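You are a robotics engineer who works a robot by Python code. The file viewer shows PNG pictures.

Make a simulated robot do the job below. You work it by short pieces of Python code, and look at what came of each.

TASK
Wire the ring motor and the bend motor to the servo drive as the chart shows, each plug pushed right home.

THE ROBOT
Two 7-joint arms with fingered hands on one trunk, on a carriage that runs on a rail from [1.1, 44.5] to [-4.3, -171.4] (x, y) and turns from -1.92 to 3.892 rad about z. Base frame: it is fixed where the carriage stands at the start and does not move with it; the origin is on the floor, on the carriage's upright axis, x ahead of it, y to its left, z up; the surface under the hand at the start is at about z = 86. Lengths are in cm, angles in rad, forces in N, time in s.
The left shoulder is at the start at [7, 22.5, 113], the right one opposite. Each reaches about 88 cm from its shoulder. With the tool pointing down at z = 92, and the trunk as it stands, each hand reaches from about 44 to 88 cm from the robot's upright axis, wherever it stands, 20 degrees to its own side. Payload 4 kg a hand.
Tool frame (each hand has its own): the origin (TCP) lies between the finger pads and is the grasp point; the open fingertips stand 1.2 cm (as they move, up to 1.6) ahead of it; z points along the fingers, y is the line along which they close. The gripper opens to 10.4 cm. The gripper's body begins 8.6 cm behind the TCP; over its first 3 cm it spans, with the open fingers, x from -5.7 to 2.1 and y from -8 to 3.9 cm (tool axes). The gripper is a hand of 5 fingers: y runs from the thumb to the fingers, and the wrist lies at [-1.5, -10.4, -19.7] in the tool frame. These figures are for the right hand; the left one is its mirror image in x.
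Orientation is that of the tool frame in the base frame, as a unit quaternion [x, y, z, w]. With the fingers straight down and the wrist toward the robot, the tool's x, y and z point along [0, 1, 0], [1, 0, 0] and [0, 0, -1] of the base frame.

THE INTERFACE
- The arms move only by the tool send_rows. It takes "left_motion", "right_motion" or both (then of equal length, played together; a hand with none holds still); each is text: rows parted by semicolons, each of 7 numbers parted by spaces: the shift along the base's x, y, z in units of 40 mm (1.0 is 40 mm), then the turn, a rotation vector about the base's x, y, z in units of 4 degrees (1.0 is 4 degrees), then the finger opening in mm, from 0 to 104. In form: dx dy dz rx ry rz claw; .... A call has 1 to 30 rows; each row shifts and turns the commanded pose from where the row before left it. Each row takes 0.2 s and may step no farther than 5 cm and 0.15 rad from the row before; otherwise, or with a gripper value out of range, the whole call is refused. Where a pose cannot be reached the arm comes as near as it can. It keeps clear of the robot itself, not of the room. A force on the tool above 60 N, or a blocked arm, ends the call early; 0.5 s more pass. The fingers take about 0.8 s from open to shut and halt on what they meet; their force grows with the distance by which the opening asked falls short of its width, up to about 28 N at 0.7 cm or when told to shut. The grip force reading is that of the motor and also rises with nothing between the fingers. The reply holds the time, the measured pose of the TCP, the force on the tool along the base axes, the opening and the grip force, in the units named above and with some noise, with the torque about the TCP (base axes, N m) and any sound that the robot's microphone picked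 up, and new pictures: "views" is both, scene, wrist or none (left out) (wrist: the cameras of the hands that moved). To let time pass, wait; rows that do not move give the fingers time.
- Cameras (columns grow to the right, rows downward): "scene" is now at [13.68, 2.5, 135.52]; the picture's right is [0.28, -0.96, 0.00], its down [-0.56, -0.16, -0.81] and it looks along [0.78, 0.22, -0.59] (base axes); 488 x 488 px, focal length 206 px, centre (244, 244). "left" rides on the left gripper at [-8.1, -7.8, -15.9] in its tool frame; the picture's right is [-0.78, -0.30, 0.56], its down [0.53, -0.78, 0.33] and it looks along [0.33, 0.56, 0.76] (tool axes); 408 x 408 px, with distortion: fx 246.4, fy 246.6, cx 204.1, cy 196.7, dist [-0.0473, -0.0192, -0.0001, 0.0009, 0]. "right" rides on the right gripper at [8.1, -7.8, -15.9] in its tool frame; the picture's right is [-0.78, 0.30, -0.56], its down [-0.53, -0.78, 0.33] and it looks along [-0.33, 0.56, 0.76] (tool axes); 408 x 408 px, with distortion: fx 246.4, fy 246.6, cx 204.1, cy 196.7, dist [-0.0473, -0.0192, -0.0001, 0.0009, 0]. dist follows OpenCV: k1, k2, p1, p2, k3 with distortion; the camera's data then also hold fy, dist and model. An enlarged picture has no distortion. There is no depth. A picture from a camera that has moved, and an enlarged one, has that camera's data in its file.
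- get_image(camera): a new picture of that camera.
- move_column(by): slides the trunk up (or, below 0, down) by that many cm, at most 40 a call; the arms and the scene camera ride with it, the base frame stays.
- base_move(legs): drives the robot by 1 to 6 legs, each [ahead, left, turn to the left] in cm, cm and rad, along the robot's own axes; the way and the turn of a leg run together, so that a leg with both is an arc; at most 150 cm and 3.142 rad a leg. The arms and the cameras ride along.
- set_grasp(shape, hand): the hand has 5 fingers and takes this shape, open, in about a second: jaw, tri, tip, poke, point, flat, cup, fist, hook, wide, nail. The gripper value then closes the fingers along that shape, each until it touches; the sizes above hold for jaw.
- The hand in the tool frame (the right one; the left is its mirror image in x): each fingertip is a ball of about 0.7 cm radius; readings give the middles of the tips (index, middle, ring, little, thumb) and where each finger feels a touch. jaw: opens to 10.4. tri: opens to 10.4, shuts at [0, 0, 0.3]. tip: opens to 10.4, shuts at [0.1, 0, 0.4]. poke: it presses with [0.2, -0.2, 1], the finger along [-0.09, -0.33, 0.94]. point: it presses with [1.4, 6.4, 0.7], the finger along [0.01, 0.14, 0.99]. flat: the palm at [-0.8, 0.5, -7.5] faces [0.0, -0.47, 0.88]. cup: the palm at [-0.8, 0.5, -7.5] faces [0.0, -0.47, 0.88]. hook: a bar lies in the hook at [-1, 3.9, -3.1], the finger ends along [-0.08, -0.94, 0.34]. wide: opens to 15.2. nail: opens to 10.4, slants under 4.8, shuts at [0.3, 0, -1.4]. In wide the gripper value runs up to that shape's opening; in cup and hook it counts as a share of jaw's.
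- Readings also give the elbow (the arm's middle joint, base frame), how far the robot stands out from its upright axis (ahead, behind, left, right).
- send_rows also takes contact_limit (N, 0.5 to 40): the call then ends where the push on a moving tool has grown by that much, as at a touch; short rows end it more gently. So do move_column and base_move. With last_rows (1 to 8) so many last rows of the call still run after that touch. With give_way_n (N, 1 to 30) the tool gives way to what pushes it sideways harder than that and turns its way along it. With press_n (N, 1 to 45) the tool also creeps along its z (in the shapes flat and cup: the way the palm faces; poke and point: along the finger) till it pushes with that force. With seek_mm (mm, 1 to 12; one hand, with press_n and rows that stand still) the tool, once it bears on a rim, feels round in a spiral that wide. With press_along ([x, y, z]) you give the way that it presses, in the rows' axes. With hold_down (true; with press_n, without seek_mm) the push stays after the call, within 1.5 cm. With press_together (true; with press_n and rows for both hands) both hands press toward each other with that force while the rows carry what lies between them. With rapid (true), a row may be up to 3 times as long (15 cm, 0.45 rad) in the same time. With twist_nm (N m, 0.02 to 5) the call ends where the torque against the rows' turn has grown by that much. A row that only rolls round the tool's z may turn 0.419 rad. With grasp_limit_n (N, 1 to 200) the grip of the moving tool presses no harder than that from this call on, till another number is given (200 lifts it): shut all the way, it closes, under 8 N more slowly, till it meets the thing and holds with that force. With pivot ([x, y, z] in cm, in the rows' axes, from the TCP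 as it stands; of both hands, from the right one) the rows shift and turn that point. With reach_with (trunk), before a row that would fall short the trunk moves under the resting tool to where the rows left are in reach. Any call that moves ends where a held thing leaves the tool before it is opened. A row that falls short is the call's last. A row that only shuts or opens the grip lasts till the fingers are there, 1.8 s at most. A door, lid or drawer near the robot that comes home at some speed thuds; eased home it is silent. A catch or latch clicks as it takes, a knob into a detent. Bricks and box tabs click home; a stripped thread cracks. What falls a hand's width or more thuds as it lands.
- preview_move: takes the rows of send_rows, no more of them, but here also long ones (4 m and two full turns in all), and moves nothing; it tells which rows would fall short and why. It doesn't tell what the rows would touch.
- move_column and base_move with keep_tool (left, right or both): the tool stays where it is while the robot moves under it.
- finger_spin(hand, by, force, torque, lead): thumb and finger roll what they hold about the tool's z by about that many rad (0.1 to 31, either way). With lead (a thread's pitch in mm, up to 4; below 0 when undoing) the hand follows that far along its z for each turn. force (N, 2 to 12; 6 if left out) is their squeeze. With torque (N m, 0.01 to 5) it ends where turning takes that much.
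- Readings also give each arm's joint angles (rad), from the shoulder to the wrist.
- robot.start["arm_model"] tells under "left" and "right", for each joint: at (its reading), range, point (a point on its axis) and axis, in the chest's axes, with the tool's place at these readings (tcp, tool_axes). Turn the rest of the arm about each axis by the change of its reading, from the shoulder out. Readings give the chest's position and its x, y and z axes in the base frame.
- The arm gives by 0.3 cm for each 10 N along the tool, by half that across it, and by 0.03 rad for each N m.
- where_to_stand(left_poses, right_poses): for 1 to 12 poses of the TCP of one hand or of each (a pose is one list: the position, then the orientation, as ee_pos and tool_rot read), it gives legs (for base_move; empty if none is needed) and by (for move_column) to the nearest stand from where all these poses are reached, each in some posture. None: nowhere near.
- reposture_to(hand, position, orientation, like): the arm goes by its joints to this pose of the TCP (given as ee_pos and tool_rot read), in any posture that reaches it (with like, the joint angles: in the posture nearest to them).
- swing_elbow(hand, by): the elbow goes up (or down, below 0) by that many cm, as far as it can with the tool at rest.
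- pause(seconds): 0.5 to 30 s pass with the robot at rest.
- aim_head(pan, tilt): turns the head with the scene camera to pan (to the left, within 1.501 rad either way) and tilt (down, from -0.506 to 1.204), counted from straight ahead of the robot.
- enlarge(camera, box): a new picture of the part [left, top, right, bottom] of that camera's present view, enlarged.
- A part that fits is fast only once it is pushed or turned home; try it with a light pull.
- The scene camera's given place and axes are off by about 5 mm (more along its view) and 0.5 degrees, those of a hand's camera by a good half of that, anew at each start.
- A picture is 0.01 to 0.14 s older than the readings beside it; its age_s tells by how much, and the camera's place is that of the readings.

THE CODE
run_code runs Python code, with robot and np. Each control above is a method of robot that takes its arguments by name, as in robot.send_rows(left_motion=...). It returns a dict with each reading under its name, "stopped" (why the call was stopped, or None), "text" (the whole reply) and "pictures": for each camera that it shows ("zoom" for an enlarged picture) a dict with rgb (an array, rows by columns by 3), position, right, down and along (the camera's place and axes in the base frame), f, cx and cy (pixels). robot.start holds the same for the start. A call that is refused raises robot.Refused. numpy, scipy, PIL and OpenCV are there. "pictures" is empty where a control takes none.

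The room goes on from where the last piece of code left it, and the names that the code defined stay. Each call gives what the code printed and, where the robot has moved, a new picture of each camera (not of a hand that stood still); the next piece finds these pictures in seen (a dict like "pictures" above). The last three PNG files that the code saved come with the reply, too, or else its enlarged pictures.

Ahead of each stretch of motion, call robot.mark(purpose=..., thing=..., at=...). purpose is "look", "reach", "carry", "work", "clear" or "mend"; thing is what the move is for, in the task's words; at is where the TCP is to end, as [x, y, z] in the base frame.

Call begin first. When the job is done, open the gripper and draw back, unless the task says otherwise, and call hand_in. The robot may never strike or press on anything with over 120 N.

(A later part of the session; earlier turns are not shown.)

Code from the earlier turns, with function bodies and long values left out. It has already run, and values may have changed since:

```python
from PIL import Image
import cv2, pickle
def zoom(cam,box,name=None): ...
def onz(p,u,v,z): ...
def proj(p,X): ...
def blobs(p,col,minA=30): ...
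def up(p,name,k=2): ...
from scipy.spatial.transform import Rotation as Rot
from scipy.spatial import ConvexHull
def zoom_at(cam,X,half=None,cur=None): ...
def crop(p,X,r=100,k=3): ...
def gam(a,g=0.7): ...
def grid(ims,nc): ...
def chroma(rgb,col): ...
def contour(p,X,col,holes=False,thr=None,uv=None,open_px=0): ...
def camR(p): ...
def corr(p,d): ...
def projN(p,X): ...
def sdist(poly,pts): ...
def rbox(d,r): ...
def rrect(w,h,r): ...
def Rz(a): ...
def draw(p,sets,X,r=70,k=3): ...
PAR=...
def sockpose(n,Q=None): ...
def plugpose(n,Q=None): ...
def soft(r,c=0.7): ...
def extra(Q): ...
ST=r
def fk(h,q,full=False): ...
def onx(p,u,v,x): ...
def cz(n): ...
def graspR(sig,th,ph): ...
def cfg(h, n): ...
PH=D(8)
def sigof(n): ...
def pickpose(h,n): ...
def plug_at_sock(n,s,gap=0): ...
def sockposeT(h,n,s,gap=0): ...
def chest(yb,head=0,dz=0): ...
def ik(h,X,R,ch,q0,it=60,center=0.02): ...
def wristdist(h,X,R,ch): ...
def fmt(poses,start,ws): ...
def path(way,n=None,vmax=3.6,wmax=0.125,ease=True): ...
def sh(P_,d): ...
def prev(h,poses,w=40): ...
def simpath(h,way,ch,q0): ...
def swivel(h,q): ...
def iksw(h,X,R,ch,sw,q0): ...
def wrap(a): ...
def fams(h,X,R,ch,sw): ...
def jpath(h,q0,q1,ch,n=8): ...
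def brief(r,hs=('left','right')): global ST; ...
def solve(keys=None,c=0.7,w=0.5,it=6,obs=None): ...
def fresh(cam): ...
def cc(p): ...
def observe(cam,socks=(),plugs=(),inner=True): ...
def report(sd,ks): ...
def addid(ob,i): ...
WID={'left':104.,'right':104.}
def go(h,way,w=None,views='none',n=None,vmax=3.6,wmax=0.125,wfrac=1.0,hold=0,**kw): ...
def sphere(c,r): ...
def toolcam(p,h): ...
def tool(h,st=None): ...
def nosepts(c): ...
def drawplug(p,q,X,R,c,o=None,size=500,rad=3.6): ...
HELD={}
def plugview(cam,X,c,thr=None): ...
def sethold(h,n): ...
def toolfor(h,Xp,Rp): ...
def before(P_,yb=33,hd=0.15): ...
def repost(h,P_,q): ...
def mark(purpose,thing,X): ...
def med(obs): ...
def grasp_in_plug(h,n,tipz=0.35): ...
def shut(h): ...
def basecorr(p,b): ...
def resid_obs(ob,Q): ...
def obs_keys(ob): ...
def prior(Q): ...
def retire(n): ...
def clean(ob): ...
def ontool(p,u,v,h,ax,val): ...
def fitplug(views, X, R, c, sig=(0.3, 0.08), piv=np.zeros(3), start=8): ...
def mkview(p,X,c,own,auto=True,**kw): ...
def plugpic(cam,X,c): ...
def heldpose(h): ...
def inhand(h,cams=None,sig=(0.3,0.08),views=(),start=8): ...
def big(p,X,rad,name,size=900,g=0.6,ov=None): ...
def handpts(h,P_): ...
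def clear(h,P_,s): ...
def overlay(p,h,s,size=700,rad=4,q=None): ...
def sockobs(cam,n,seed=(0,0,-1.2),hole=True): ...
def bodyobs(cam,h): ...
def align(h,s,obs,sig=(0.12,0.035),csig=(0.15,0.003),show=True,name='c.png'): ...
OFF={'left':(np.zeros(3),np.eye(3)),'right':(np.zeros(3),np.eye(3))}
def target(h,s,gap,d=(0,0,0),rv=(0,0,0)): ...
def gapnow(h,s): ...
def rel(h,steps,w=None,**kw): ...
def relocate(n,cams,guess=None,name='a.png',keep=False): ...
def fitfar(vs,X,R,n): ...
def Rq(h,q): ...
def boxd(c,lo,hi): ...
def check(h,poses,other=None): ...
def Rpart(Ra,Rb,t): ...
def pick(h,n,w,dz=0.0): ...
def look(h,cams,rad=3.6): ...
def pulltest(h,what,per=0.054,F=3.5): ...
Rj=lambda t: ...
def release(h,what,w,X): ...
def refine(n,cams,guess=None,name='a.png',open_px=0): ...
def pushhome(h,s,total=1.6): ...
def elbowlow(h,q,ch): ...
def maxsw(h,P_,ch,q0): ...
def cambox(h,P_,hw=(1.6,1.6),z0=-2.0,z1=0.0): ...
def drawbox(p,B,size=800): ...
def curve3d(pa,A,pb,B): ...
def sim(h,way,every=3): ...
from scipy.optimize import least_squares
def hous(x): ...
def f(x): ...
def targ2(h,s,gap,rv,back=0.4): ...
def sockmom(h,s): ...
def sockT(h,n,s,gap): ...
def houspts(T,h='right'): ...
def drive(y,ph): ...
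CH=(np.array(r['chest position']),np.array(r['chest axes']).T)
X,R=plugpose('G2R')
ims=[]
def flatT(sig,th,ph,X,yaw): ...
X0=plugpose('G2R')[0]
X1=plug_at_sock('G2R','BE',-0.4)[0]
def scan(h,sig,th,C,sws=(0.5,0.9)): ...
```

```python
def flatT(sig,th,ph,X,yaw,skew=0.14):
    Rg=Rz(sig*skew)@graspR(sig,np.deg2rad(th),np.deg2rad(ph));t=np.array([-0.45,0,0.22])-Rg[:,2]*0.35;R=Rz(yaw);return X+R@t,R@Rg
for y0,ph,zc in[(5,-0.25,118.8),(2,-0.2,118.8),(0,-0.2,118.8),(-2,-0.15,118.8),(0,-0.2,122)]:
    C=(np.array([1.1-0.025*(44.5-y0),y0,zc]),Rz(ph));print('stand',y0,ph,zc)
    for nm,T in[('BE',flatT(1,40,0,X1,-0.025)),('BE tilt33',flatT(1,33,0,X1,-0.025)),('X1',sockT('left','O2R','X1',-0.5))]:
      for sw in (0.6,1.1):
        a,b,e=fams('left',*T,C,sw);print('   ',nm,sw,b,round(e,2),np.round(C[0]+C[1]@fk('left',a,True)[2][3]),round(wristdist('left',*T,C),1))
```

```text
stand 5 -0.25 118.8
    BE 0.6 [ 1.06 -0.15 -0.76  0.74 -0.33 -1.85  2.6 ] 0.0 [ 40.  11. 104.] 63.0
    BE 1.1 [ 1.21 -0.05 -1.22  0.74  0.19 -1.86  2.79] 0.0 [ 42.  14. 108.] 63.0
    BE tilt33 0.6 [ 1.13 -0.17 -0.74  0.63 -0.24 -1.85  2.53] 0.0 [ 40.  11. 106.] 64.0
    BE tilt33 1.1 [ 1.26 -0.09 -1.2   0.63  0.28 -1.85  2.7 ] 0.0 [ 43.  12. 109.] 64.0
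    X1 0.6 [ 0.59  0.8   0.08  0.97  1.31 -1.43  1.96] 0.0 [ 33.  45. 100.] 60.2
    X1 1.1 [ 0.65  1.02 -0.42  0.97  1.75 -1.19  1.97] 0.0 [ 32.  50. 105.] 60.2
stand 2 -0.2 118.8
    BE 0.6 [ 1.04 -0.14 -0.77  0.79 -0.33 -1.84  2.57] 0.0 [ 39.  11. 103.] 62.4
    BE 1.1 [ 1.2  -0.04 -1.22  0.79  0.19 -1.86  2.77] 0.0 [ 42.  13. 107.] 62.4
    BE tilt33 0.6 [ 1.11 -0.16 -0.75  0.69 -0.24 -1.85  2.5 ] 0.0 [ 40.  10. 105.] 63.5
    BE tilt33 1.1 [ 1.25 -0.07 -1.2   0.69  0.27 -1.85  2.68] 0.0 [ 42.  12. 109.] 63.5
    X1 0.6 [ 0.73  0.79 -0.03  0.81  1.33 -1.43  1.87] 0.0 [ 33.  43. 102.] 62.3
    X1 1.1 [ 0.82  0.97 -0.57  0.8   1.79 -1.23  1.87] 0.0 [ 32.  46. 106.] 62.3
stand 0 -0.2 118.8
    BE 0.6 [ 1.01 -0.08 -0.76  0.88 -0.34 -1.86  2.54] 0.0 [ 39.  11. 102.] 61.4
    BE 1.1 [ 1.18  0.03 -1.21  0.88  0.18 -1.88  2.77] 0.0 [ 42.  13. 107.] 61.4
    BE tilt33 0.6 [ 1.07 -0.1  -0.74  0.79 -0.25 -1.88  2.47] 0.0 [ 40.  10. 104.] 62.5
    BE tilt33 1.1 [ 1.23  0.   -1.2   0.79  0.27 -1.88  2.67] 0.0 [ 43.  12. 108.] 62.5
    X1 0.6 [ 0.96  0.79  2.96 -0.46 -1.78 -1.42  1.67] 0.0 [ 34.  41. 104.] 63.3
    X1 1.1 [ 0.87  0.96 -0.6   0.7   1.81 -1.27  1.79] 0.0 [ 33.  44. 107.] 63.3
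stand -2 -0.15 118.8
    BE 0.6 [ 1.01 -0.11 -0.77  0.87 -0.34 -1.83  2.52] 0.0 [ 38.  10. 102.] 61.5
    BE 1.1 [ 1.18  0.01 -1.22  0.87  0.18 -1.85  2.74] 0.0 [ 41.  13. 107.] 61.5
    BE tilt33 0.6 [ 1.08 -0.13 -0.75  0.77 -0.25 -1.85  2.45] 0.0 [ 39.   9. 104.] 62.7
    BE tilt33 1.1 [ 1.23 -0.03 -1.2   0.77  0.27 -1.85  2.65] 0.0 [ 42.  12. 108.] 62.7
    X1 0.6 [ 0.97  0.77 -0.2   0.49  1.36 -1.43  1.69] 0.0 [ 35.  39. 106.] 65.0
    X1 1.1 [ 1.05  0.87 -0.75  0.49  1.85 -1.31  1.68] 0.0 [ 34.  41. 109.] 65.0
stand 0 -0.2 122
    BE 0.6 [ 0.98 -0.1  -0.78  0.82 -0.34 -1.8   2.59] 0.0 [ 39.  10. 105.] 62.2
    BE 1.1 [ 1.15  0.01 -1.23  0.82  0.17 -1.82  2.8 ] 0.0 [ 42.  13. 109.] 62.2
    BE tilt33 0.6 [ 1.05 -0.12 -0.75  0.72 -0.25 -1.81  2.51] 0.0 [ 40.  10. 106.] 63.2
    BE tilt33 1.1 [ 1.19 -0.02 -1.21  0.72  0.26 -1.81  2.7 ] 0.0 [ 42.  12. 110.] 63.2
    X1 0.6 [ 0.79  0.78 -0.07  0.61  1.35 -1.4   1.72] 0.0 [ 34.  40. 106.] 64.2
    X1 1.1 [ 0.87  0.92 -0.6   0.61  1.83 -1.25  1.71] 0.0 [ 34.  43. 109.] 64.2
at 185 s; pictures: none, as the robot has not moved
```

```python
pk=flatT(1,38,0,X0,PAR['G2R'][2])
mark('reach','free plug of the bend ENC cable (green)',pk[0])
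r=drive(2.5,-0.25)
CH=(np.array(r['chest position']),np.array(r['chest axes']).T)
Xt,Rt=tool('left');pre=sh(pk,[0,0,3.2])
way=[(np.array([62,2,108.]),Rpart(Rt,pk[1],0.7)),(pk[0]+[1,0.6,9],pk[1]),pre]
sim('left',way);ps=path([tool('left')]+way);print(len(ps));check('left',ps);prev('left',ps,31)
```

```text
t 186.1 stopped: None | robot [0.07, 2.75, -0.247] chest [0.15, 2.91, 118.84] out [76.6, 26.6, 65.1, 194.0]
  left pos [76.27, 10.89, 122.19] F [-0.7, 1.0, 0.5] T [-0.02, -0.05, -0.01] w 3.52 grip 0.0 q [1.614, 0.461, -0.73, 1.005, 0.915, -1.658, 0.166] elbow [45.68, 28.92, 121.92]
    tips [-0.01, 2.56, 0.44] [-0.04, -2.72, 0.4]
  right pos [42.39, -39.41, 107.95] F [-0.1, 0.1, 0.0] T [0.02, 0.02, -0.03] w 3.88 grip 0.0 q [0.7, 1.414, -0.478, 2.246, 1.117, -1.192, 1.906] elbow [-1.71, -54.66, 114.99]
    tips [0.05, 2.63, 0.32] [0.01, -2.65, 0.32]
2 [ 71.   8. 118.] [ 1.45  0.54 -0.68  1.25  1.1  -1.66  0.27] 0.0 elbow [ 45.  32. 117.] wrist [ 65.  17. 137.]
5 [ 65.   4. 111.] [ 1.21  0.61 -0.62  1.49  1.31 -1.56  0.36] 0.0 elbow [ 43.  34. 110.] wrist [ 62.  17. 129.]
8 [ 58.  -1. 104.] [ 0.99  0.63 -0.63  1.66  1.42 -1.4   0.39] 0.0 elbow [ 41.  35. 105.] wrist [ 59.  14. 121.]
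11 [53. -5. 97.] [ 0.8   0.59 -0.68  1.71  1.44 -1.22  0.32] 0.0 elbow [ 38.  35. 100.] wrist [ 57.  12. 111.]
14 [52. -5. 91.] [ 0.7   0.59 -0.72  1.69  1.41 -1.12  0.25] 0.0 elbow [36. 35. 98.] wrist [ 56.  11. 105.]
15
{'table': (3.4, 'row', 14, 'pt', 12), 'drive': (15.6, 'row', 14, 'pt', 15), 'ring': (43.9, 'row', 7, 'pt', 15), 'bend': (13.4, 'row', 9, 'pt', 11), 'X3': (20.0, 'row', 14, 'pt', 15), 'X3cab': (16.4, 'row', 14, 'pt', 15), 'X2': (23.5, 'row', 14, 'pt', 15), 'X2cab': (20.8, 'row', 14, 'pt', 15), 'RP': (51.5, 'row', 14, 'pt', 15), 'RPcab': (50.5, 'row', 14, 'pt', 15), 'RE': (46.3, 'row', 14, 'pt', 15), 'REcab': (44.8, 'row', 14, 'pt', 15), 'X4': (17.1, 'row', 14, 'pt', 15), 'X4cab': (12.8, 'row', 14, 'pt', 15)}
left every row is in reach
left fingertips at the last pose, as now bent (base frame): [[53.5, -8.0, 90.3], [54.5, -3.2, 93.8], [55.6, -1.9, 93.5], [56.5, -1.0, 93.3], [50.0, -4.0, 90.3]]
at 186 s; pictures: scene, right, left
```

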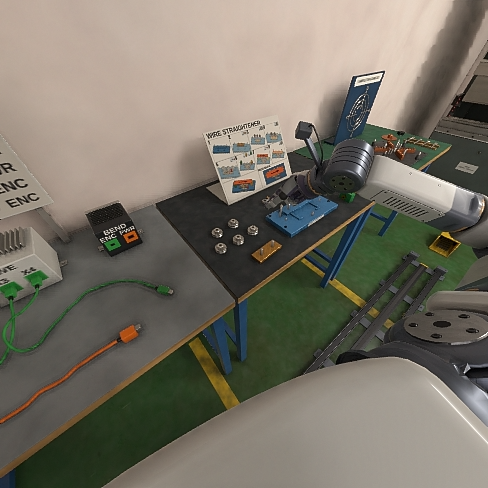

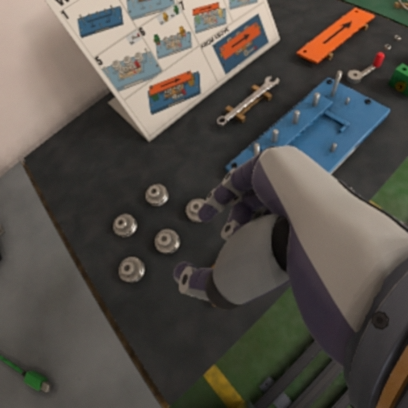

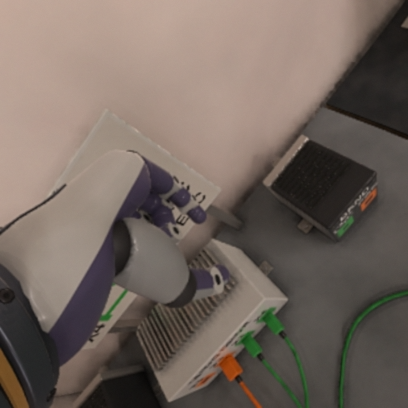

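```python
r=robot.aim_head(pan=0.3,tilt=0.8)
r=go('left',way,w=33)
fresh('scene');fresh('left');fresh('right')
refine('G2R',['left','scene'],name='g2r.png')
```

```text
t 191.6 stopped: None | robot [0.09, 2.66, -0.246] chest [0.05, 2.67, 118.69] out [60.4, 26.6, 65.1, 194.0]
  left pos [52.23, -5.34, 90.84] F [-0.4, 0.2, 0.2] T [0.03, 0.02, -0.01] w 3.16 grip 0.0 q [0.588, 0.469, -0.51, 1.7, 1.285, -1.286, 0.215] elbow [33.65, 32.14, 94.1]
    tips [0.0, 2.37, 0.47] [-0.02, -2.58, 0.41]
  * left joints allow a turn about the tool's z of [1.92, -3.316]
  rows 15 err [-0.03  0.16 -0.07] [0.001, 0.001, 0.001]
G2R [51.51 -5.81 -2.58] sd [0.08 0.08] 0.614522371918668 inl 0.70 slack [-0.05 -0.08 -0.05  0.1 ]
at 192 s; pictures: scene, right, left, g2r.png
```

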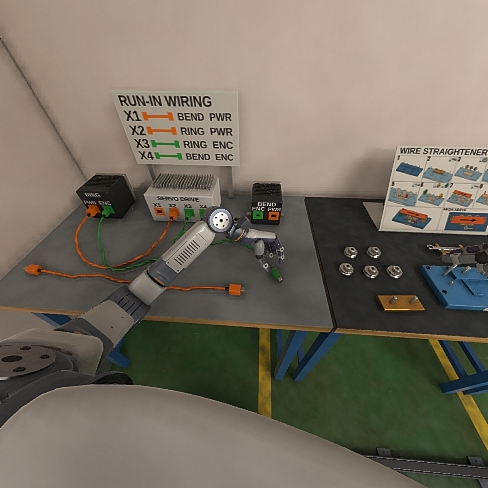

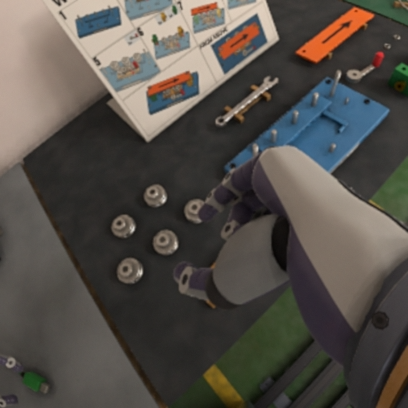

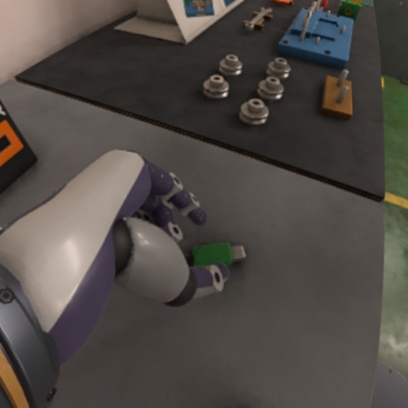

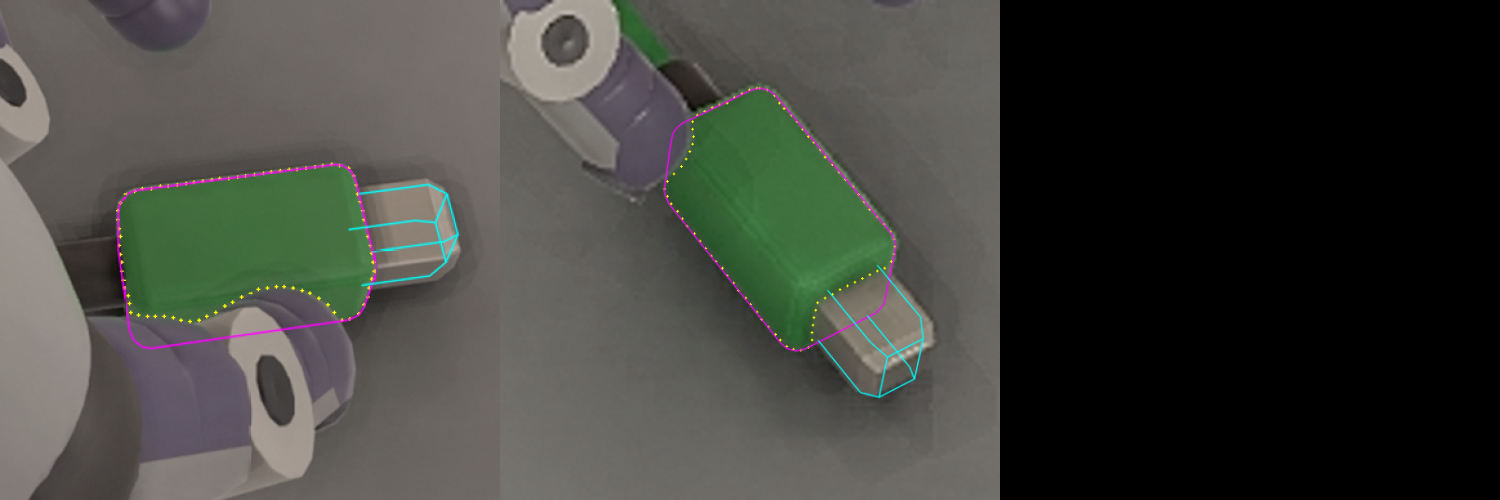

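```python
X0=plugpose('G2R')[0];pk=sh(flatT(1,38,0,X0,PAR['G2R'][2]),[0,0,0.15])
q=np.array(ST['left_joint angles']);print(elbowlow('left',q,CH))
q2,e,el=ik('left',*pk,CH,q,it=20,center=0.0);print(q2,el,elbowlow('left',q2,CH))
z=zoom('scene',(60,200,300,440));up(z,'a.png',2)
qq=cc(dict(fresh('scene'),cam='scene'));print(onz(qq,150,318,86),onz(qq,250,325,86))
```

```text
(array([33.99, 32.41, 94.12]), np.float64(86.14089803137499))
[ 0.55  0.45 -0.53  1.65  1.27 -1.24  0.15] [33.   32.13 93.18] (array([33.  , 32.13, 93.18]), np.float64(85.22812801914705))
[36.04 29.17 86.  ] [35.3   1.74 86.  ]
at 192 s; pictures: a.png
```

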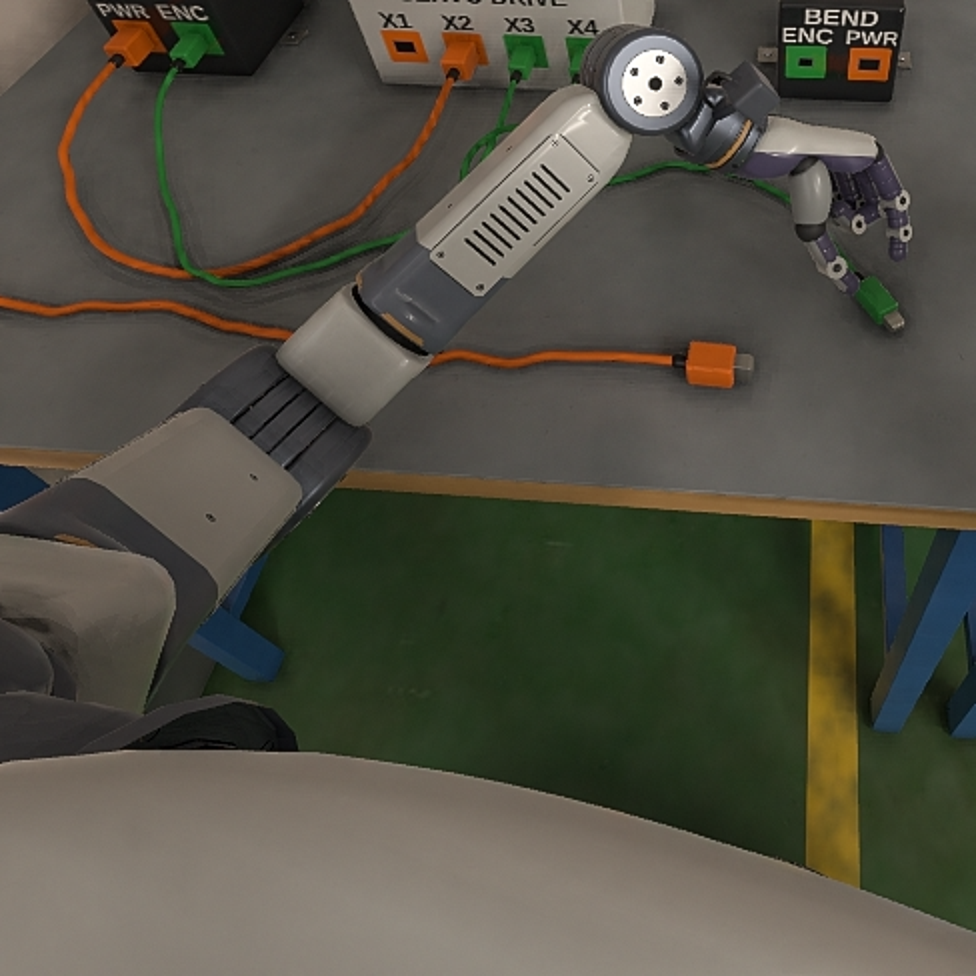

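```python
mark('reach','free plug of the bend ENC cable (green)',pk[0])
r=robot.swing_elbow(hand='left',by=6);brief(r,['left'])
print(elbowlow('left',np.array(r['left_joint angles']),CH))
fresh('scene');fresh('left');refine('G2R',['left','scene'],name='g2r.png')
X0=plugpose('G2R')[0];pk=sh(flatT(1,38,0,X0,PAR['G2R'][2]),[0,0,0.15])
r=go('left',[pk],w=31,n=4,wfrac=0.75,contact_limit=5)
fresh('scene');fresh('left');refine('G2R',['left','scene'],name='g2r.png')
```

```text
t 192.6 stopped: None | robot [0.09, 2.66, -0.246] chest [0.06, 2.68, 118.68] out [60.4, 26.6, 65.1, 194.0]
  left pos [52.24, -5.33, 90.84] F [0.3, 0.7, -0.4] T [-0.01, 0.0, -0.02] w 3.16 grip 0.1 q [0.778, 0.668, -0.853, 1.7, 1.487, -1.023, 0.271] elbow [36.99, 36.8, 99.72]
    tips [0.0, 2.37, 0.47] [-0.02, -2.58, 0.41]
(array([37.07, 37.19, 99.98]), np.float64(92.03912792637512))
G2R [51.51 -5.82 -2.58] sd [0.08 0.08] 0.6188150082301085 inl 0.72 slack [-0.06 -0.08 -0.05  0.1 ]
t 194.2 stopped: None | robot [0.09, 2.66, -0.246] chest [0.06, 2.67, 118.68] out [60.2, 26.6, 65.1, 194.0]
  left pos [51.98, -5.48, 87.66] F [-0.3, -1.0, -0.3] T [0.01, -0.03, 0.02] w 2.95 grip 0.1 q [0.731, 0.653, -0.864, 1.667, 1.473, -0.983, 0.216] elbow [36.22, 36.66, 98.66]
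    tips [0.01, 2.29, 0.38] [-0.01, -2.41, 0.42]
  * left joints allow a turn about the tool's z of [1.92, -3.316]
  rows 4 err [ 0.03 -0.03  0.15] [-0.001, -0.001, 0.003]
G2R [51.59 -5.83 -2.59] sd [0.07 0.07] 0.5187243085297729 inl 0.89 slack [-0.02 -0.02 -0.05  0.05]
at 194 s; pictures: scene, left, g2r.png
```

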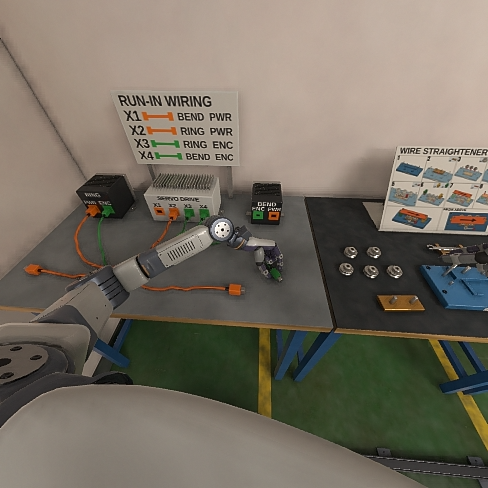

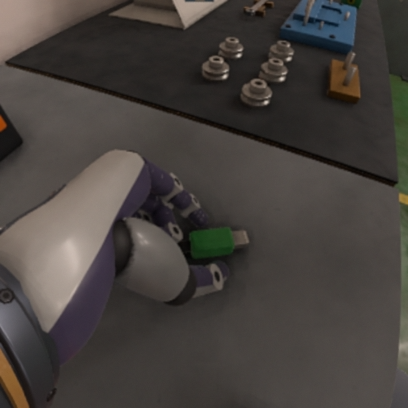

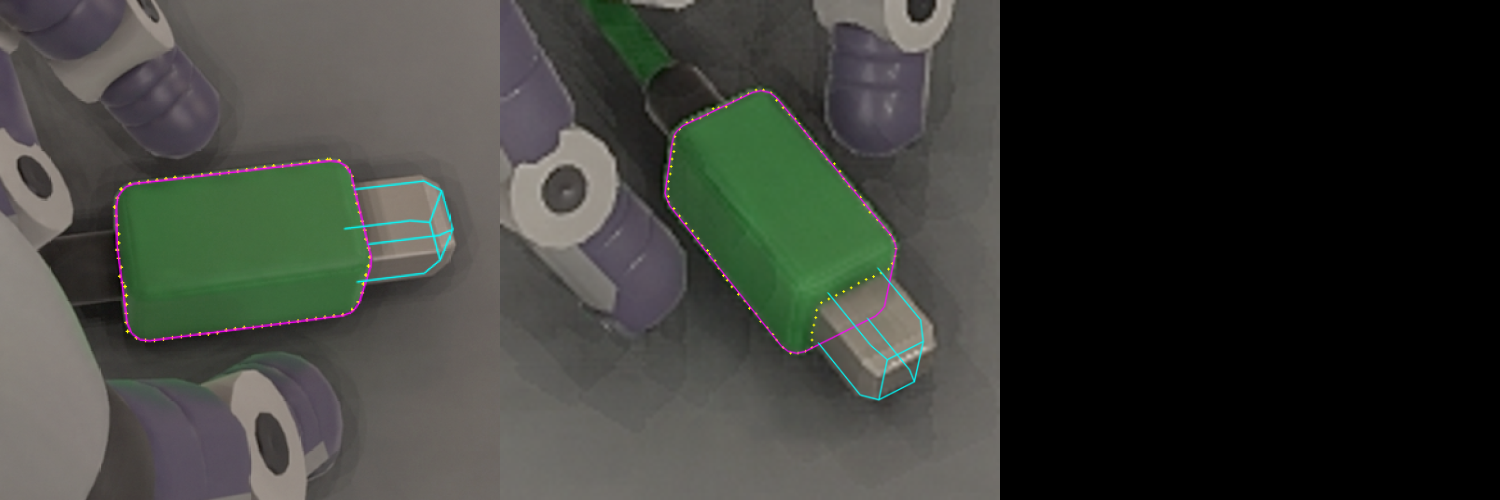

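```python
r=rel('left',[(0,0,-0.2),(0,0,0)],w=[24,0]);WID['left']=0
r=shut('left')
Xt,Rt=tool('left');X,R=plugpose('G2R');M=np.array([[1,0,0],[0,0,-1],[0,1,0]],float).T
HELD['left']=('G2R',Rt.T@(X-Xt),Rt.T@R@M);OFF['left']=(np.zeros(3),np.eye(3))
fresh('left');fresh('scene')
ims=inhand('left',['left','scene']);Image.fromarray(grid(ims,2)).save('c.png')
print(heldpose('left'),target('left','BE',2.2))
```

```text
t 195.5 stopped: None | robot [0.09, 2.66, -0.246] chest [0.06, 2.67, 118.68] out [60.2, 26.6, 65.1, 194.0]
  left pos [52.05, -5.41, 87.43] F [0.1, -0.9, -0.4] T [-0.01, -0.05, 0.02] w 1.72 grip 27.7 q [0.728, 0.651, -0.864, 1.663, 1.471, -0.981, 0.215] elbow [36.2, 36.37, 98.91]
    tips [-0.04, 1.33, 0.36] [0.01, -1.22, 0.2]
  * left_touch [[-0.07, 1.0, 0.19], None, None, None, [-0.05, -0.75, 0.17]]
  * left joints allow a turn about the tool's z of [1.92, -3.316]
t 196.2 stopped: None | robot [0.09, 2.66, -0.246] chest [0.06, 2.67, 118.68] out [60.2, 26.6, 65.1, 194.0]
  left pos [52.06, -5.41, 87.43] F [-0.1, -1.1, 0.4] T [-0.02, 0.01, 0.03] w 1.68 grip 27.5 q [0.728, 0.651, -0.864, 1.663, 1.471, -0.981, 0.215] elbow [36.2, 36.37, 98.91]
    tips [-0.04, 1.33, 0.36] [0.01, -1.22, 0.2]
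  * left_mean force [0.14, 0.0, 0.01]
  * left_touch [[-0.09, 0.93, 0.29], None, None, None, [-0.09, -0.8, 0.21]]
  * right_mean force [0.08, -0.33, 0.1]
  * left joints allow a turn about the tool's z of [1.92, -3.316]
 in hand: shift [-0.05 -0.1   0.02] turn deg [-1.75 -1.23 -0.03] sd [0.02 0.09 0.05] [2.02 0.97 1.55] inl 0.65 slack [ 0.    0.    0.03 -0.03]
(array([51.64, -5.83, 86.96]), array([[-0.84, -0.02,  0.55],
       [-0.55,  0.03, -0.84],
       [ 0.  , -1.  , -0.03]])) (array([71.48, -0.11, 91.52]), array([[-0.78, -0.1 ,  0.61],
       [-0.06,  0.99,  0.09],
       [-0.62,  0.03, -0.79]]))
at 196 s; pictures: scene, left, c.png
```

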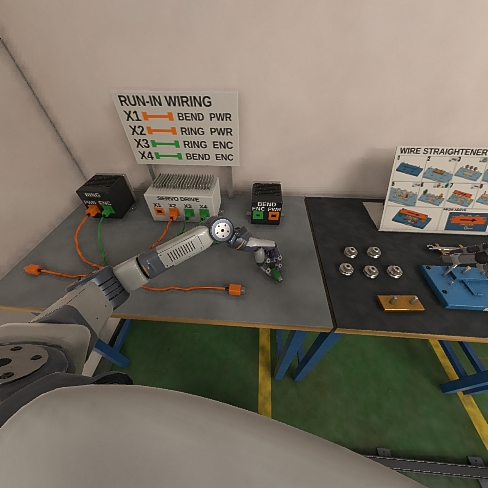

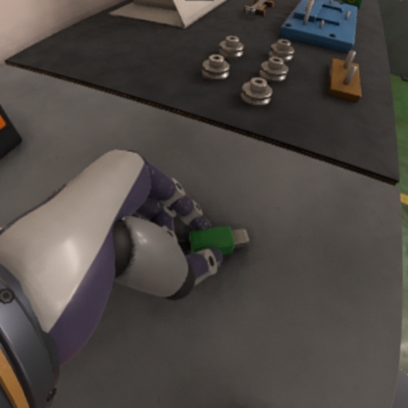

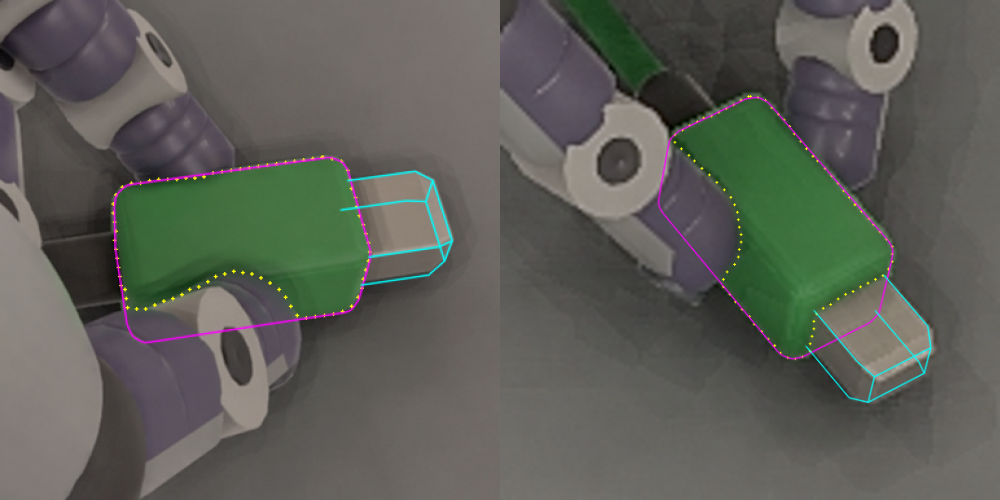

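```python
Xt,Rt=tool('left');T=target('left','BE',2.4);T5=target('left','BE',4.8)
way=[(Xt+[0.6,0.2,3.5],Rpart(Rt,T[1],0.03)),(np.array([58.,-4.5,96.5]),Rpart(Rt,T[1],0.42)),(np.array([65.,-2,95.5]),Rpart(Rt,T[1],0.85)),T5]
sim('left',way);ps=path([tool('left')]+way);print(len(ps));check('left',ps);prev('left',ps,0)
print(wristdist('left',*target('left','BE',-1.2),CH))
```

```text
2 [53. -5. 92.] [ 0.77  0.69 -0.85  1.78  1.34 -0.97  0.48] 0.0 elbow [ 37.  38. 100.] wrist [ 54.  12. 106.]
5 [55. -5. 95.] [ 0.76  0.72 -0.83  1.95  0.94 -1.    1.05] 0.0 elbow [ 36.  39. 100.] wrist [ 50.  11. 109.]
8 [57. -5. 96.] [ 0.74  0.64 -0.81  2.05  0.55 -1.23  1.49] 0.0 elbow [37. 37. 99.] wrist [ 46.   9. 111.]
11 [59. -4. 96.] [ 0.74  0.5  -0.83  2.05  0.24 -1.52  1.77] 0.0 elbow [37. 32. 97.] wrist [ 44.   4. 111.]
14 [61. -4. 96.] [ 0.75  0.34 -0.85  1.95 -0.03 -1.78  1.95] 0.0 elbow [37. 27. 96.] wrist [ 44.  -1. 111.]
17 [63. -3. 96.] [ 0.77  0.17 -0.83  1.75 -0.26 -1.97  2.09] 0.0 elbow [37. 21. 95.] wrist [ 47.  -6. 110.]
20 [66. -1. 95.] [ 0.77 -0.04 -0.68  1.45 -0.54 -2.01  2.17] 0.89 elbow [36. 14. 96.] wrist [ 51. -10. 109.]
23 [69. -0. 92.] [ 0.8  -0.15 -0.56  1.18 -0.68 -1.98  2.32] 0.0 elbow [35. 11. 97.] wrist [ 56. -12. 106.]
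24 [69. -0. 92.] [ 0.81 -0.17 -0.53  1.13 -0.7  -1.97  2.34] 0.0 elbow [35. 10. 97.] wrist [ 57. -12. 106.]
25
{'table': (1.7, 'row', 0, 'pt', 12), 'drive': (15.6, 'row', 0, 'pt', 15), 'ring': (44.1, 'row', 0, 'pt', 15), 'bend': (5.5, 'row', 24, 'pt', 12), 'X3': (19.4, 'row', 0, 'pt', 15), 'X3cab': (15.5, 'row', 0, 'pt', 15), 'X2': (23.0, 'row', 0, 'pt', 15), 'X2cab': (20.0, 'row', 0, 'pt', 15), 'RP': (51.1, 'row', 0, 'pt', 15), 'RPcab': (50.1, 'row', 0, 'pt', 15), 'RE': (45.9, 'row', 0, 'pt', 15), 'REcab': (44.3, 'row', 0, 'pt', 15), 'X4': (16.4, 'row', 0, 'pt', 15), 'X4cab': (11.8, 'row', 0, 'pt', 15)}
left every row is in reach
left fingertips at the last pose, as now bent (base frame): [[68.8, 1.4, 91.3], [64.5, -0.9, 95.5], [62.8, -1.3, 95.0], [61.6, -1.4, 94.7], [68.9, -1.2, 91.3]]
62.710883309786446
at 196 s; pictures: scene
```

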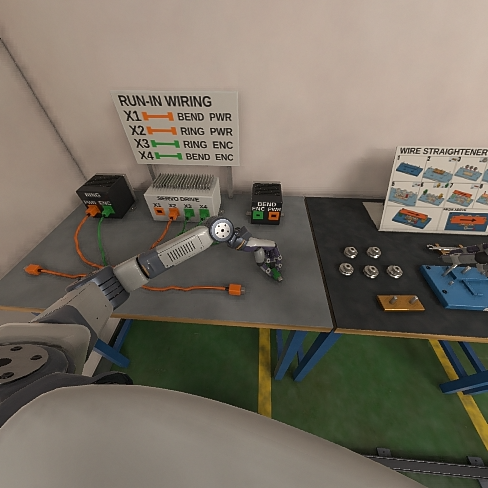

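```python
T5=target('left','BE',3.0)
way=[(Xt+[0.9,0.2,3.3],Rpart(Rt,T[1],0.03)),(np.array([60.5,-4.8,95]),Rpart(Rt,T[1],0.33)),(np.array([66.5,-3,94.5]),Rpart(Rt,T[1],0.68)),T5]
sim('left',way);ps=path([tool('left')]+way);print(len(ps));check('left',ps);prev('left',ps,0)
```

```text
2 [54. -5. 92.] [ 0.77  0.68 -0.85  1.75  1.35 -0.97  0.47] 0.0 elbow [ 37.  38. 100.] wrist [ 55.  12. 106.]
5 [57. -5. 94.] [ 0.78  0.7  -0.83  1.86  0.97 -0.98  0.99] 0.0 elbow [ 37.  38. 100.] wrist [ 52.  11. 109.]
8 [61. -5. 95.] [ 0.76  0.62 -0.81  1.91  0.58 -1.15  1.41] 0.0 elbow [37. 36. 99.] wrist [ 50.   8. 110.]
11 [63. -4. 95.] [ 0.75  0.49 -0.81  1.9   0.25 -1.39  1.71] 0.0 elbow [37. 32. 97.] wrist [ 49.   4. 109.]
14 [66. -3. 95.] [ 0.76  0.33 -0.82  1.79 -0.02 -1.64  1.92] 0.0 elbow [38. 27. 96.] wrist [ 49.  -0. 109.]
17 [68. -2. 94.] [ 0.79  0.16 -0.79  1.6  -0.25 -1.83  2.08] 0.0 elbow [38. 21. 96.] wrist [ 51.  -6. 108.]
20 [70. -1. 93.] [ 0.83 -0.   -0.71  1.31 -0.45 -1.93  2.26] 0.0 elbow [37. 15. 97.] wrist [ 55. -10. 107.]
23 [71. -0. 92.] [ 0.87 -0.12 -0.62  1.08 -0.56 -1.96  2.38] 0.0 elbow [37. 11. 98.] wrist [ 58. -12. 106.]
24 [71. -0. 92.] [ 0.88 -0.14 -0.59  1.04 -0.59 -1.95  2.4 ] 0.0 elbow [37. 11. 99.] wrist [ 58. -12. 106.]
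25
{'table': (1.7, 'row', 0, 'pt', 12), 'drive': (15.2, 'row', 24, 'pt', 2), 'ring': (44.0, 'row', 0, 'pt', 15), 'bend': (3.7, 'row', 24, 'pt', 12), 'X3': (19.3, 'row', 0, 'pt', 15), 'X3cab': (15.4, 'row', 0, 'pt', 15), 'X2': (22.9, 'row', 0, 'pt', 15), 'X2cab': (20.0, 'row', 0, 'pt', 15), 'RP': (51.1, 'row', 0, 'pt', 15), 'RPcab': (50.0, 'row', 0, 'pt', 15), 'RE': (45.9, 'row', 0, 'pt', 15), 'REcab': (44.3, 'row', 0, 'pt', 15), 'X4': (16.3, 'row', 0, 'pt', 15), 'X4cab': (11.7, 'row', 0, 'pt', 15)}
left every row is in reach
left fingertips at the last pose, as now bent (base frame): [[70.6, 1.4, 91.3], [66.3, -0.9, 95.5], [64.5, -1.4, 95.0], [63.4, -1.5, 94.7], [70.7, -1.2, 91.2]]
at 196 s; pictures: scene
```

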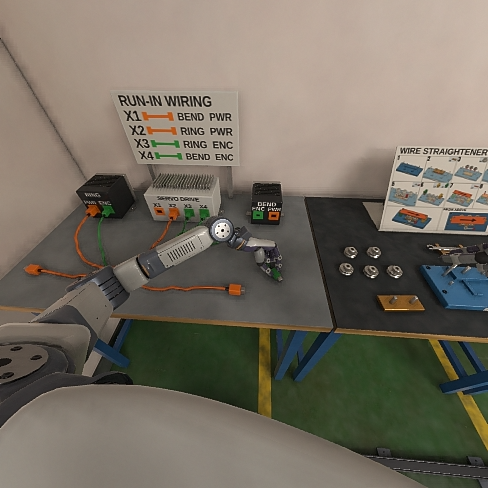

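```python
mark('carry','bend ENC cable (green) plug to BEND ENC',T[0])
r=robot.swing_elbow(hand='left',by=6);brief(r,['left'])
sim('left',way,every=4)
r=go('left',way[:3])
print(elbowlow('left',np.array(r['left_joint angles']),CH))
fresh('left');fresh('scene')
ims=inhand('left',['left','scene']);Image.fromarray(grid(ims,2)).save('c.png')
```

```text
t 197.4 stopped: None | robot [0.09, 2.66, -0.246] chest [0.05, 2.68, 118.65] out [60.2, 26.6, 65.1, 194.0]
  left pos [52.07, -5.42, 87.4] F [-0.8, 0.1, 0.4] T [-0.01, -0.01, -0.01] w 1.68 grip 27.9 q [0.972, 0.759, -1.232, 1.663, 1.665, -0.754, 0.215] elbow [38.91, 38.42, 104.59]
    tips [-0.04, 1.33, 0.36] [0.01, -1.22, 0.2]
  * left_touch [[-0.09, 1.03, 0.33], None, None, None, [-0.16, -0.79, 0.18]]
3 [55. -5. 93.] [ 1.03  0.81 -1.21  1.8   1.35 -0.73  0.72] 0.0 elbow [ 39.  40. 107.] wrist [ 54.  12. 107.]
7 [60. -5. 95.] [ 0.99  0.77 -1.12  1.9   0.75 -0.93  1.48] 0.0 elbow [ 39.  39. 105.] wrist [ 51.  10. 110.]
11 [63. -4. 95.] [ 0.93  0.61 -1.05  1.9   0.35 -1.33  1.91] 0.0 elbow [ 40.  34. 102.] wrist [ 49.   4. 109.]
15 [66. -3. 95.] [ 0.91  0.38 -1.01  1.74  0.07 -1.71  2.16] 0.0 elbow [ 40.  27. 100.] wrist [ 49.  -2. 109.]
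19 [69. -2. 93.] [ 0.92  0.14 -0.93  1.41 -0.17 -1.95  2.35] 0.0 elbow [40. 19. 99.] wrist [ 53.  -9. 108.]
23 [71. -0. 92.] [ 0.94 -0.04 -0.8   1.08 -0.34 -2.    2.49] 0.0 elbow [ 39.  13. 100.] wrist [ 58. -12. 106.]
24 [71. -0. 92.] [ 0.95 -0.06 -0.77  1.04 -0.37 -2.    2.5 ] 0.0 elbow [ 39.  13. 100.] wrist [ 58. -12. 106.]
t 201.1 stopped: None | robot [0.09, 2.66, -0.246] chest [0.07, 2.65, 118.66] out [67.4, 26.6, 65.1, 194.0]
  left pos [66.3, -2.97, 94.48] F [1.1, -0.6, -0.3] T [-0.02, -0.03, -0.01] w 1.68 grip 27.7 q [1.005, 0.426, -1.138, 1.74, 0.164, -1.728, 2.278] elbow [41.95, 28.07, 102.38]
    tips [-0.04, 1.33, 0.36] [0.01, -1.22, 0.2]
  * left_touch [[-0.08, 1.02, 0.31], None, None, None, [-0.13, -0.78, 0.28]]
  * left joints allow a turn about the tool's z of [6.283, -1.047]
  rows 17 err [-0.24  0.2  -0.13] [0.004, 0.002, -0.001]
(array([ 41.91,  28.25, 102.46]), np.float64(94.64423581560804))
 in hand: shift [0.01 0.08 0.03] turn deg [ 0.71 -0.17 -0.05] sd [0.03 0.11 0.06] [2.51 1.12 1.77] inl 0.74 slack [-0. -0.  0.  0.]
at 201 s; pictures: scene, left, c.png
```

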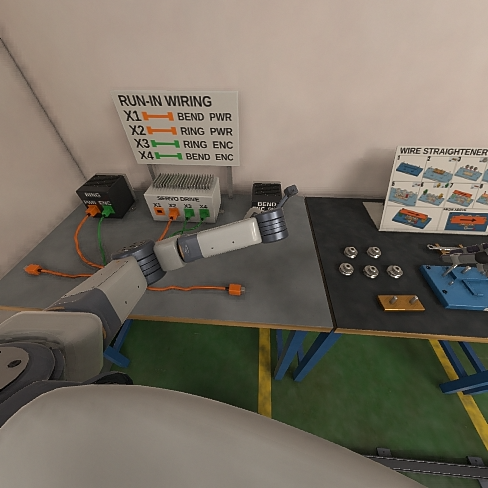

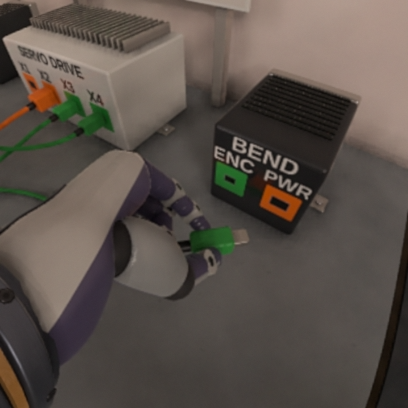

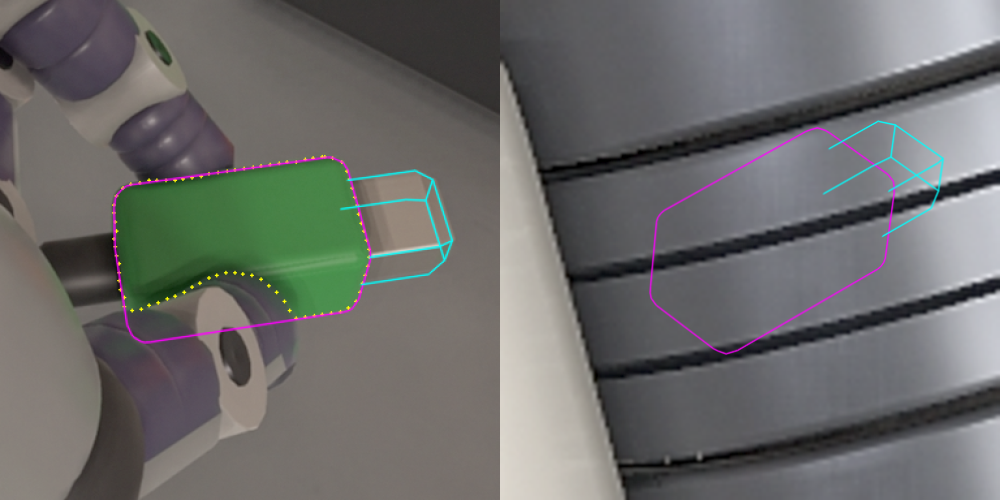

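```python
so_prev=sockobs('left','BE')
Xt,Rt=tool('left');T=target('left','BE',2.3)
way=[(np.array([69.6,-1.2,92.8]),Rpart(Rt,T[1],0.68)),T]
ps=path([tool('left')]+way);check('left',ps);prev('left',ps+[target('left','BE',0),target('left','BE',-1.3)],0)
r=go('left',way)
print(elbowlow('left',np.array(r['left_joint angles']),CH))
pa,fa,pb,fb=look('left',['left','scene'])
```

```text
{'table': (4.4, 'row', 7, 'pt', 12), 'drive': (14.9, 'row', 7, 'pt', 2), 'ring': (53.6, 'row', 7, 'pt', 2), 'bend': (3.1, 'row', 7, 'pt', 12), 'X3': (22.9, 'row', 7, 'pt', 2), 'X3cab': (22.7, 'row', 0, 'pt', 11), 'X2': (28.4, 'row', 7, 'pt', 2), 'X2cab': (28.4, 'row', 0, 'pt', 11), 'RP': (61.1, 'row', 0, 'pt', 11), 'RPcab': (60.8, 'row', 0, 'pt', 11), 'RE': (55.6, 'row', 7, 'pt', 2), 'REcab': (54.8, 'row', 0, 'pt', 11), 'X4': (17.0, 'row', 7, 'pt', 2), 'X4cab': (17.1, 'row', 0, 'pt', 11)}
left every row is in reach
left fingertips at the last pose, as now bent (base frame): [[75.1, 1.0, 91.5], [70.7, -1.2, 95.8], [69.0, -1.4, 95.3], [67.8, -1.7, 94.9], [75.2, -1.6, 91.5]]
t 203.7 stopped: None | robot [0.09, 2.66, -0.246] chest [0.21, 2.54, 118.69] out [71.6, 26.6, 65.1, 194.0]
  left pos [71.47, -0.2, 91.71] F [0.3, -0.1, -1.4] T [0.0, 0.0, 0.01] w 1.68 grip 27.7 q [1.117, 0.061, -1.122, 1.021, 0.099, -2.009, 2.724] elbow [42.36, 15.43, 104.72]
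    tips [-0.04, 1.33, 0.36] [0.01, -1.22, 0.2]
  * left_touch [[-0.1, 1.04, 0.3], None, None, None, [-0.02, -0.79, 0.25]]
  * left joints allow a turn about the tool's z of [3.142, -0.349]
  rows 8 err [-0.12  0.19  0.03] [0.0, 0.001, -0.006]
(array([ 42.57,  15.58, 104.64]), np.float64(96.70129617877757))
at 204 s; pictures: scene, left, a.png, b.png
```

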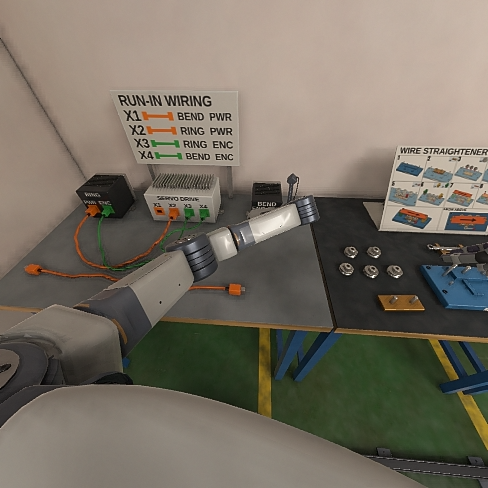

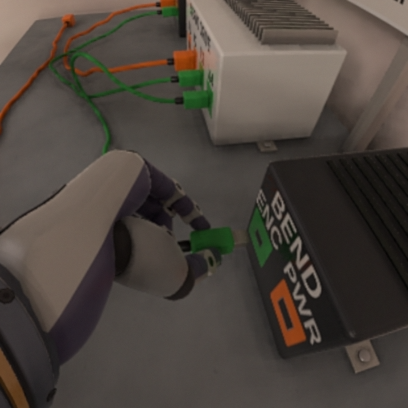

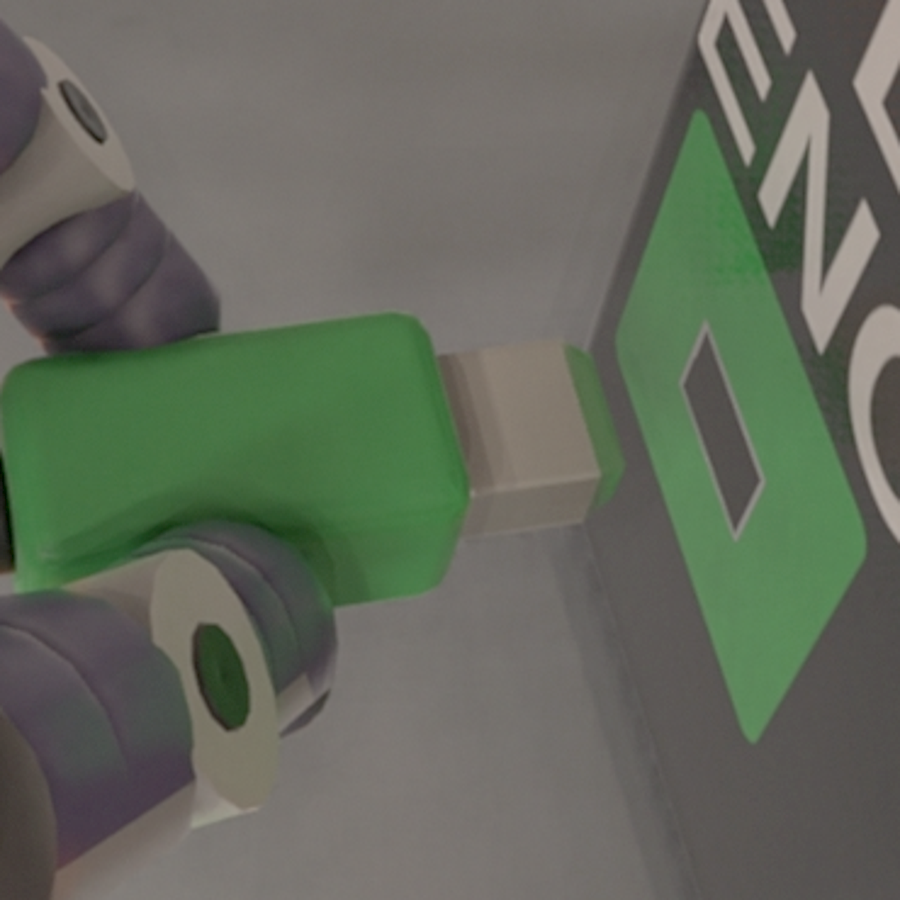

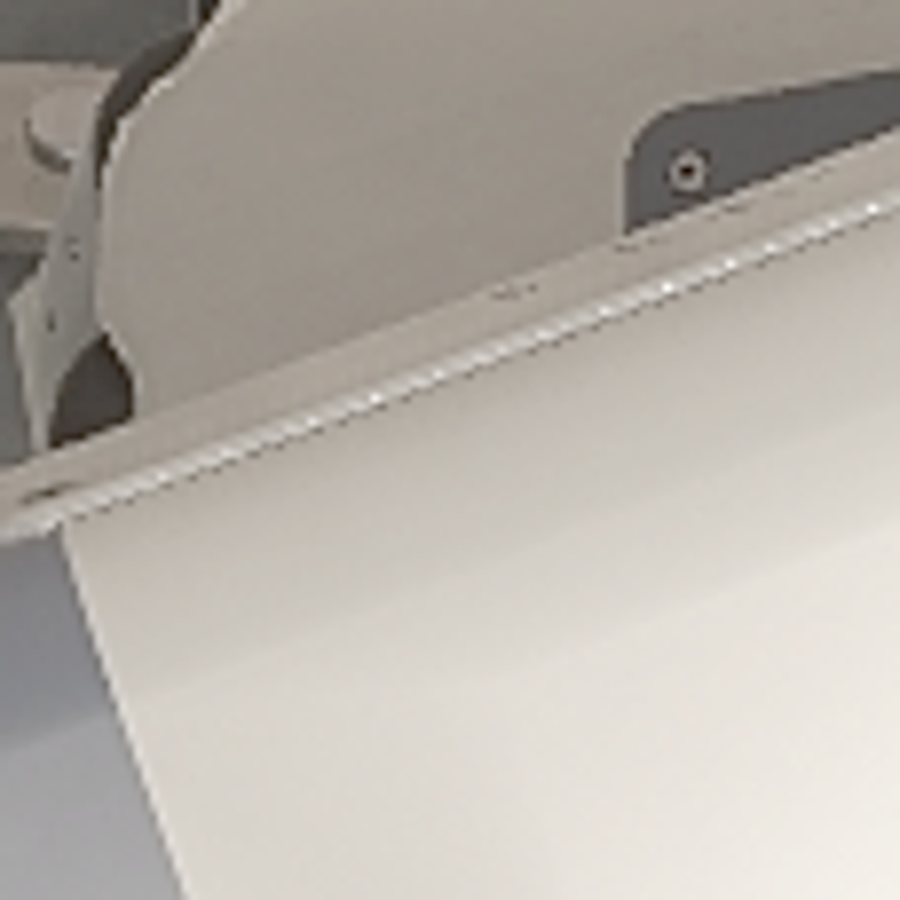

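```python
obs=[(pa,'body',0,fa([(60,354),(130,347),(230,334),(300,324),(380,314),(429,335),(445,400),(462,465),(464,520),(448,572),(400,596),(345,603),(3,400),(10,500),(18,575)]),True),
(pa,'nose',0,fa([(450,354),(510,347),(560,343),(591,360),(607,410),(621,460),(611,498),(570,524),(520,531),(470,537)]),True),
(pa,'sq','BE',fa([(684,140),(649,245),(621,328),(631,390),(681,535),(742,715),(775,710),(820,637),(860,567),(854,500),(790,330),(716,135)]),True),
(pa,'hole','BE',fa([(693,352),(690,412),(725,515),(751,510),(755,450),(718,350)]),True)]
H0=HELD['left']
align('left','BE',obs,sig=(0.07,0.025),csig=(0.12,0.003))
print(HELD['left'],ST['left_fingertips'])
# socket as seen in the earlier hand-camera picture
p=so_prev[0][0];Xs,Rs=sockpose('BE');q=cc(p)
f=lambda d:np.r_[sdist(projN(q,Xs+d+rrect(*PAR['sq'],.15)@Rs.T),so_prev[0][3]),d*1.0]
print(least_squares(f,np.zeros(3),loss='soft_l1').x)
q=cc(pa);f=lambda d:np.r_[sdist(projN(q,Xs+d+rrect(*PAR['sq'],.15)@Rs.T),obs[2][3]),sdist(projN(q,Xs+d+rrect(*PAR['hg'],.05)@Rs.T),obs[3][3]),d*1.0]
print(least_squares(f,np.zeros(3),loss='soft_l1').x)
```

```text
nose tip in socket frame [-1.07  0.14  0.13] +- [0.04 0.05 0.1 ] turn(deg, socket axes) [ 2.03 -1.25 -1.32]
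 in-hand change [0.03 0.06 0.03] [ 2.    0.96 -1.29] {'left': [0.124, -0.066, -0.045, 0.0, 0.0, 0.001]}
 hand offset (apparent - true) [-0.13 -0.   -0.08]
('G2R', array([-0.08, -0.09,  0.93]), array([[-0.79,  0.6 , -0.12],
       [-0.14,  0.01,  0.99],
       [ 0.59,  0.8 ,  0.07]])) [[-0.04, 1.33, 0.36], [0.8, -0.28, -5.9], [2.47, -0.41, -6.57], [3.68, -0.69, -7.08], [0.01, -1.22, 0.2]]
[-0.23 -0.14  0.01]
[-0.14 -0.02 -0.05]
at 204 s; pictures: c.png
```

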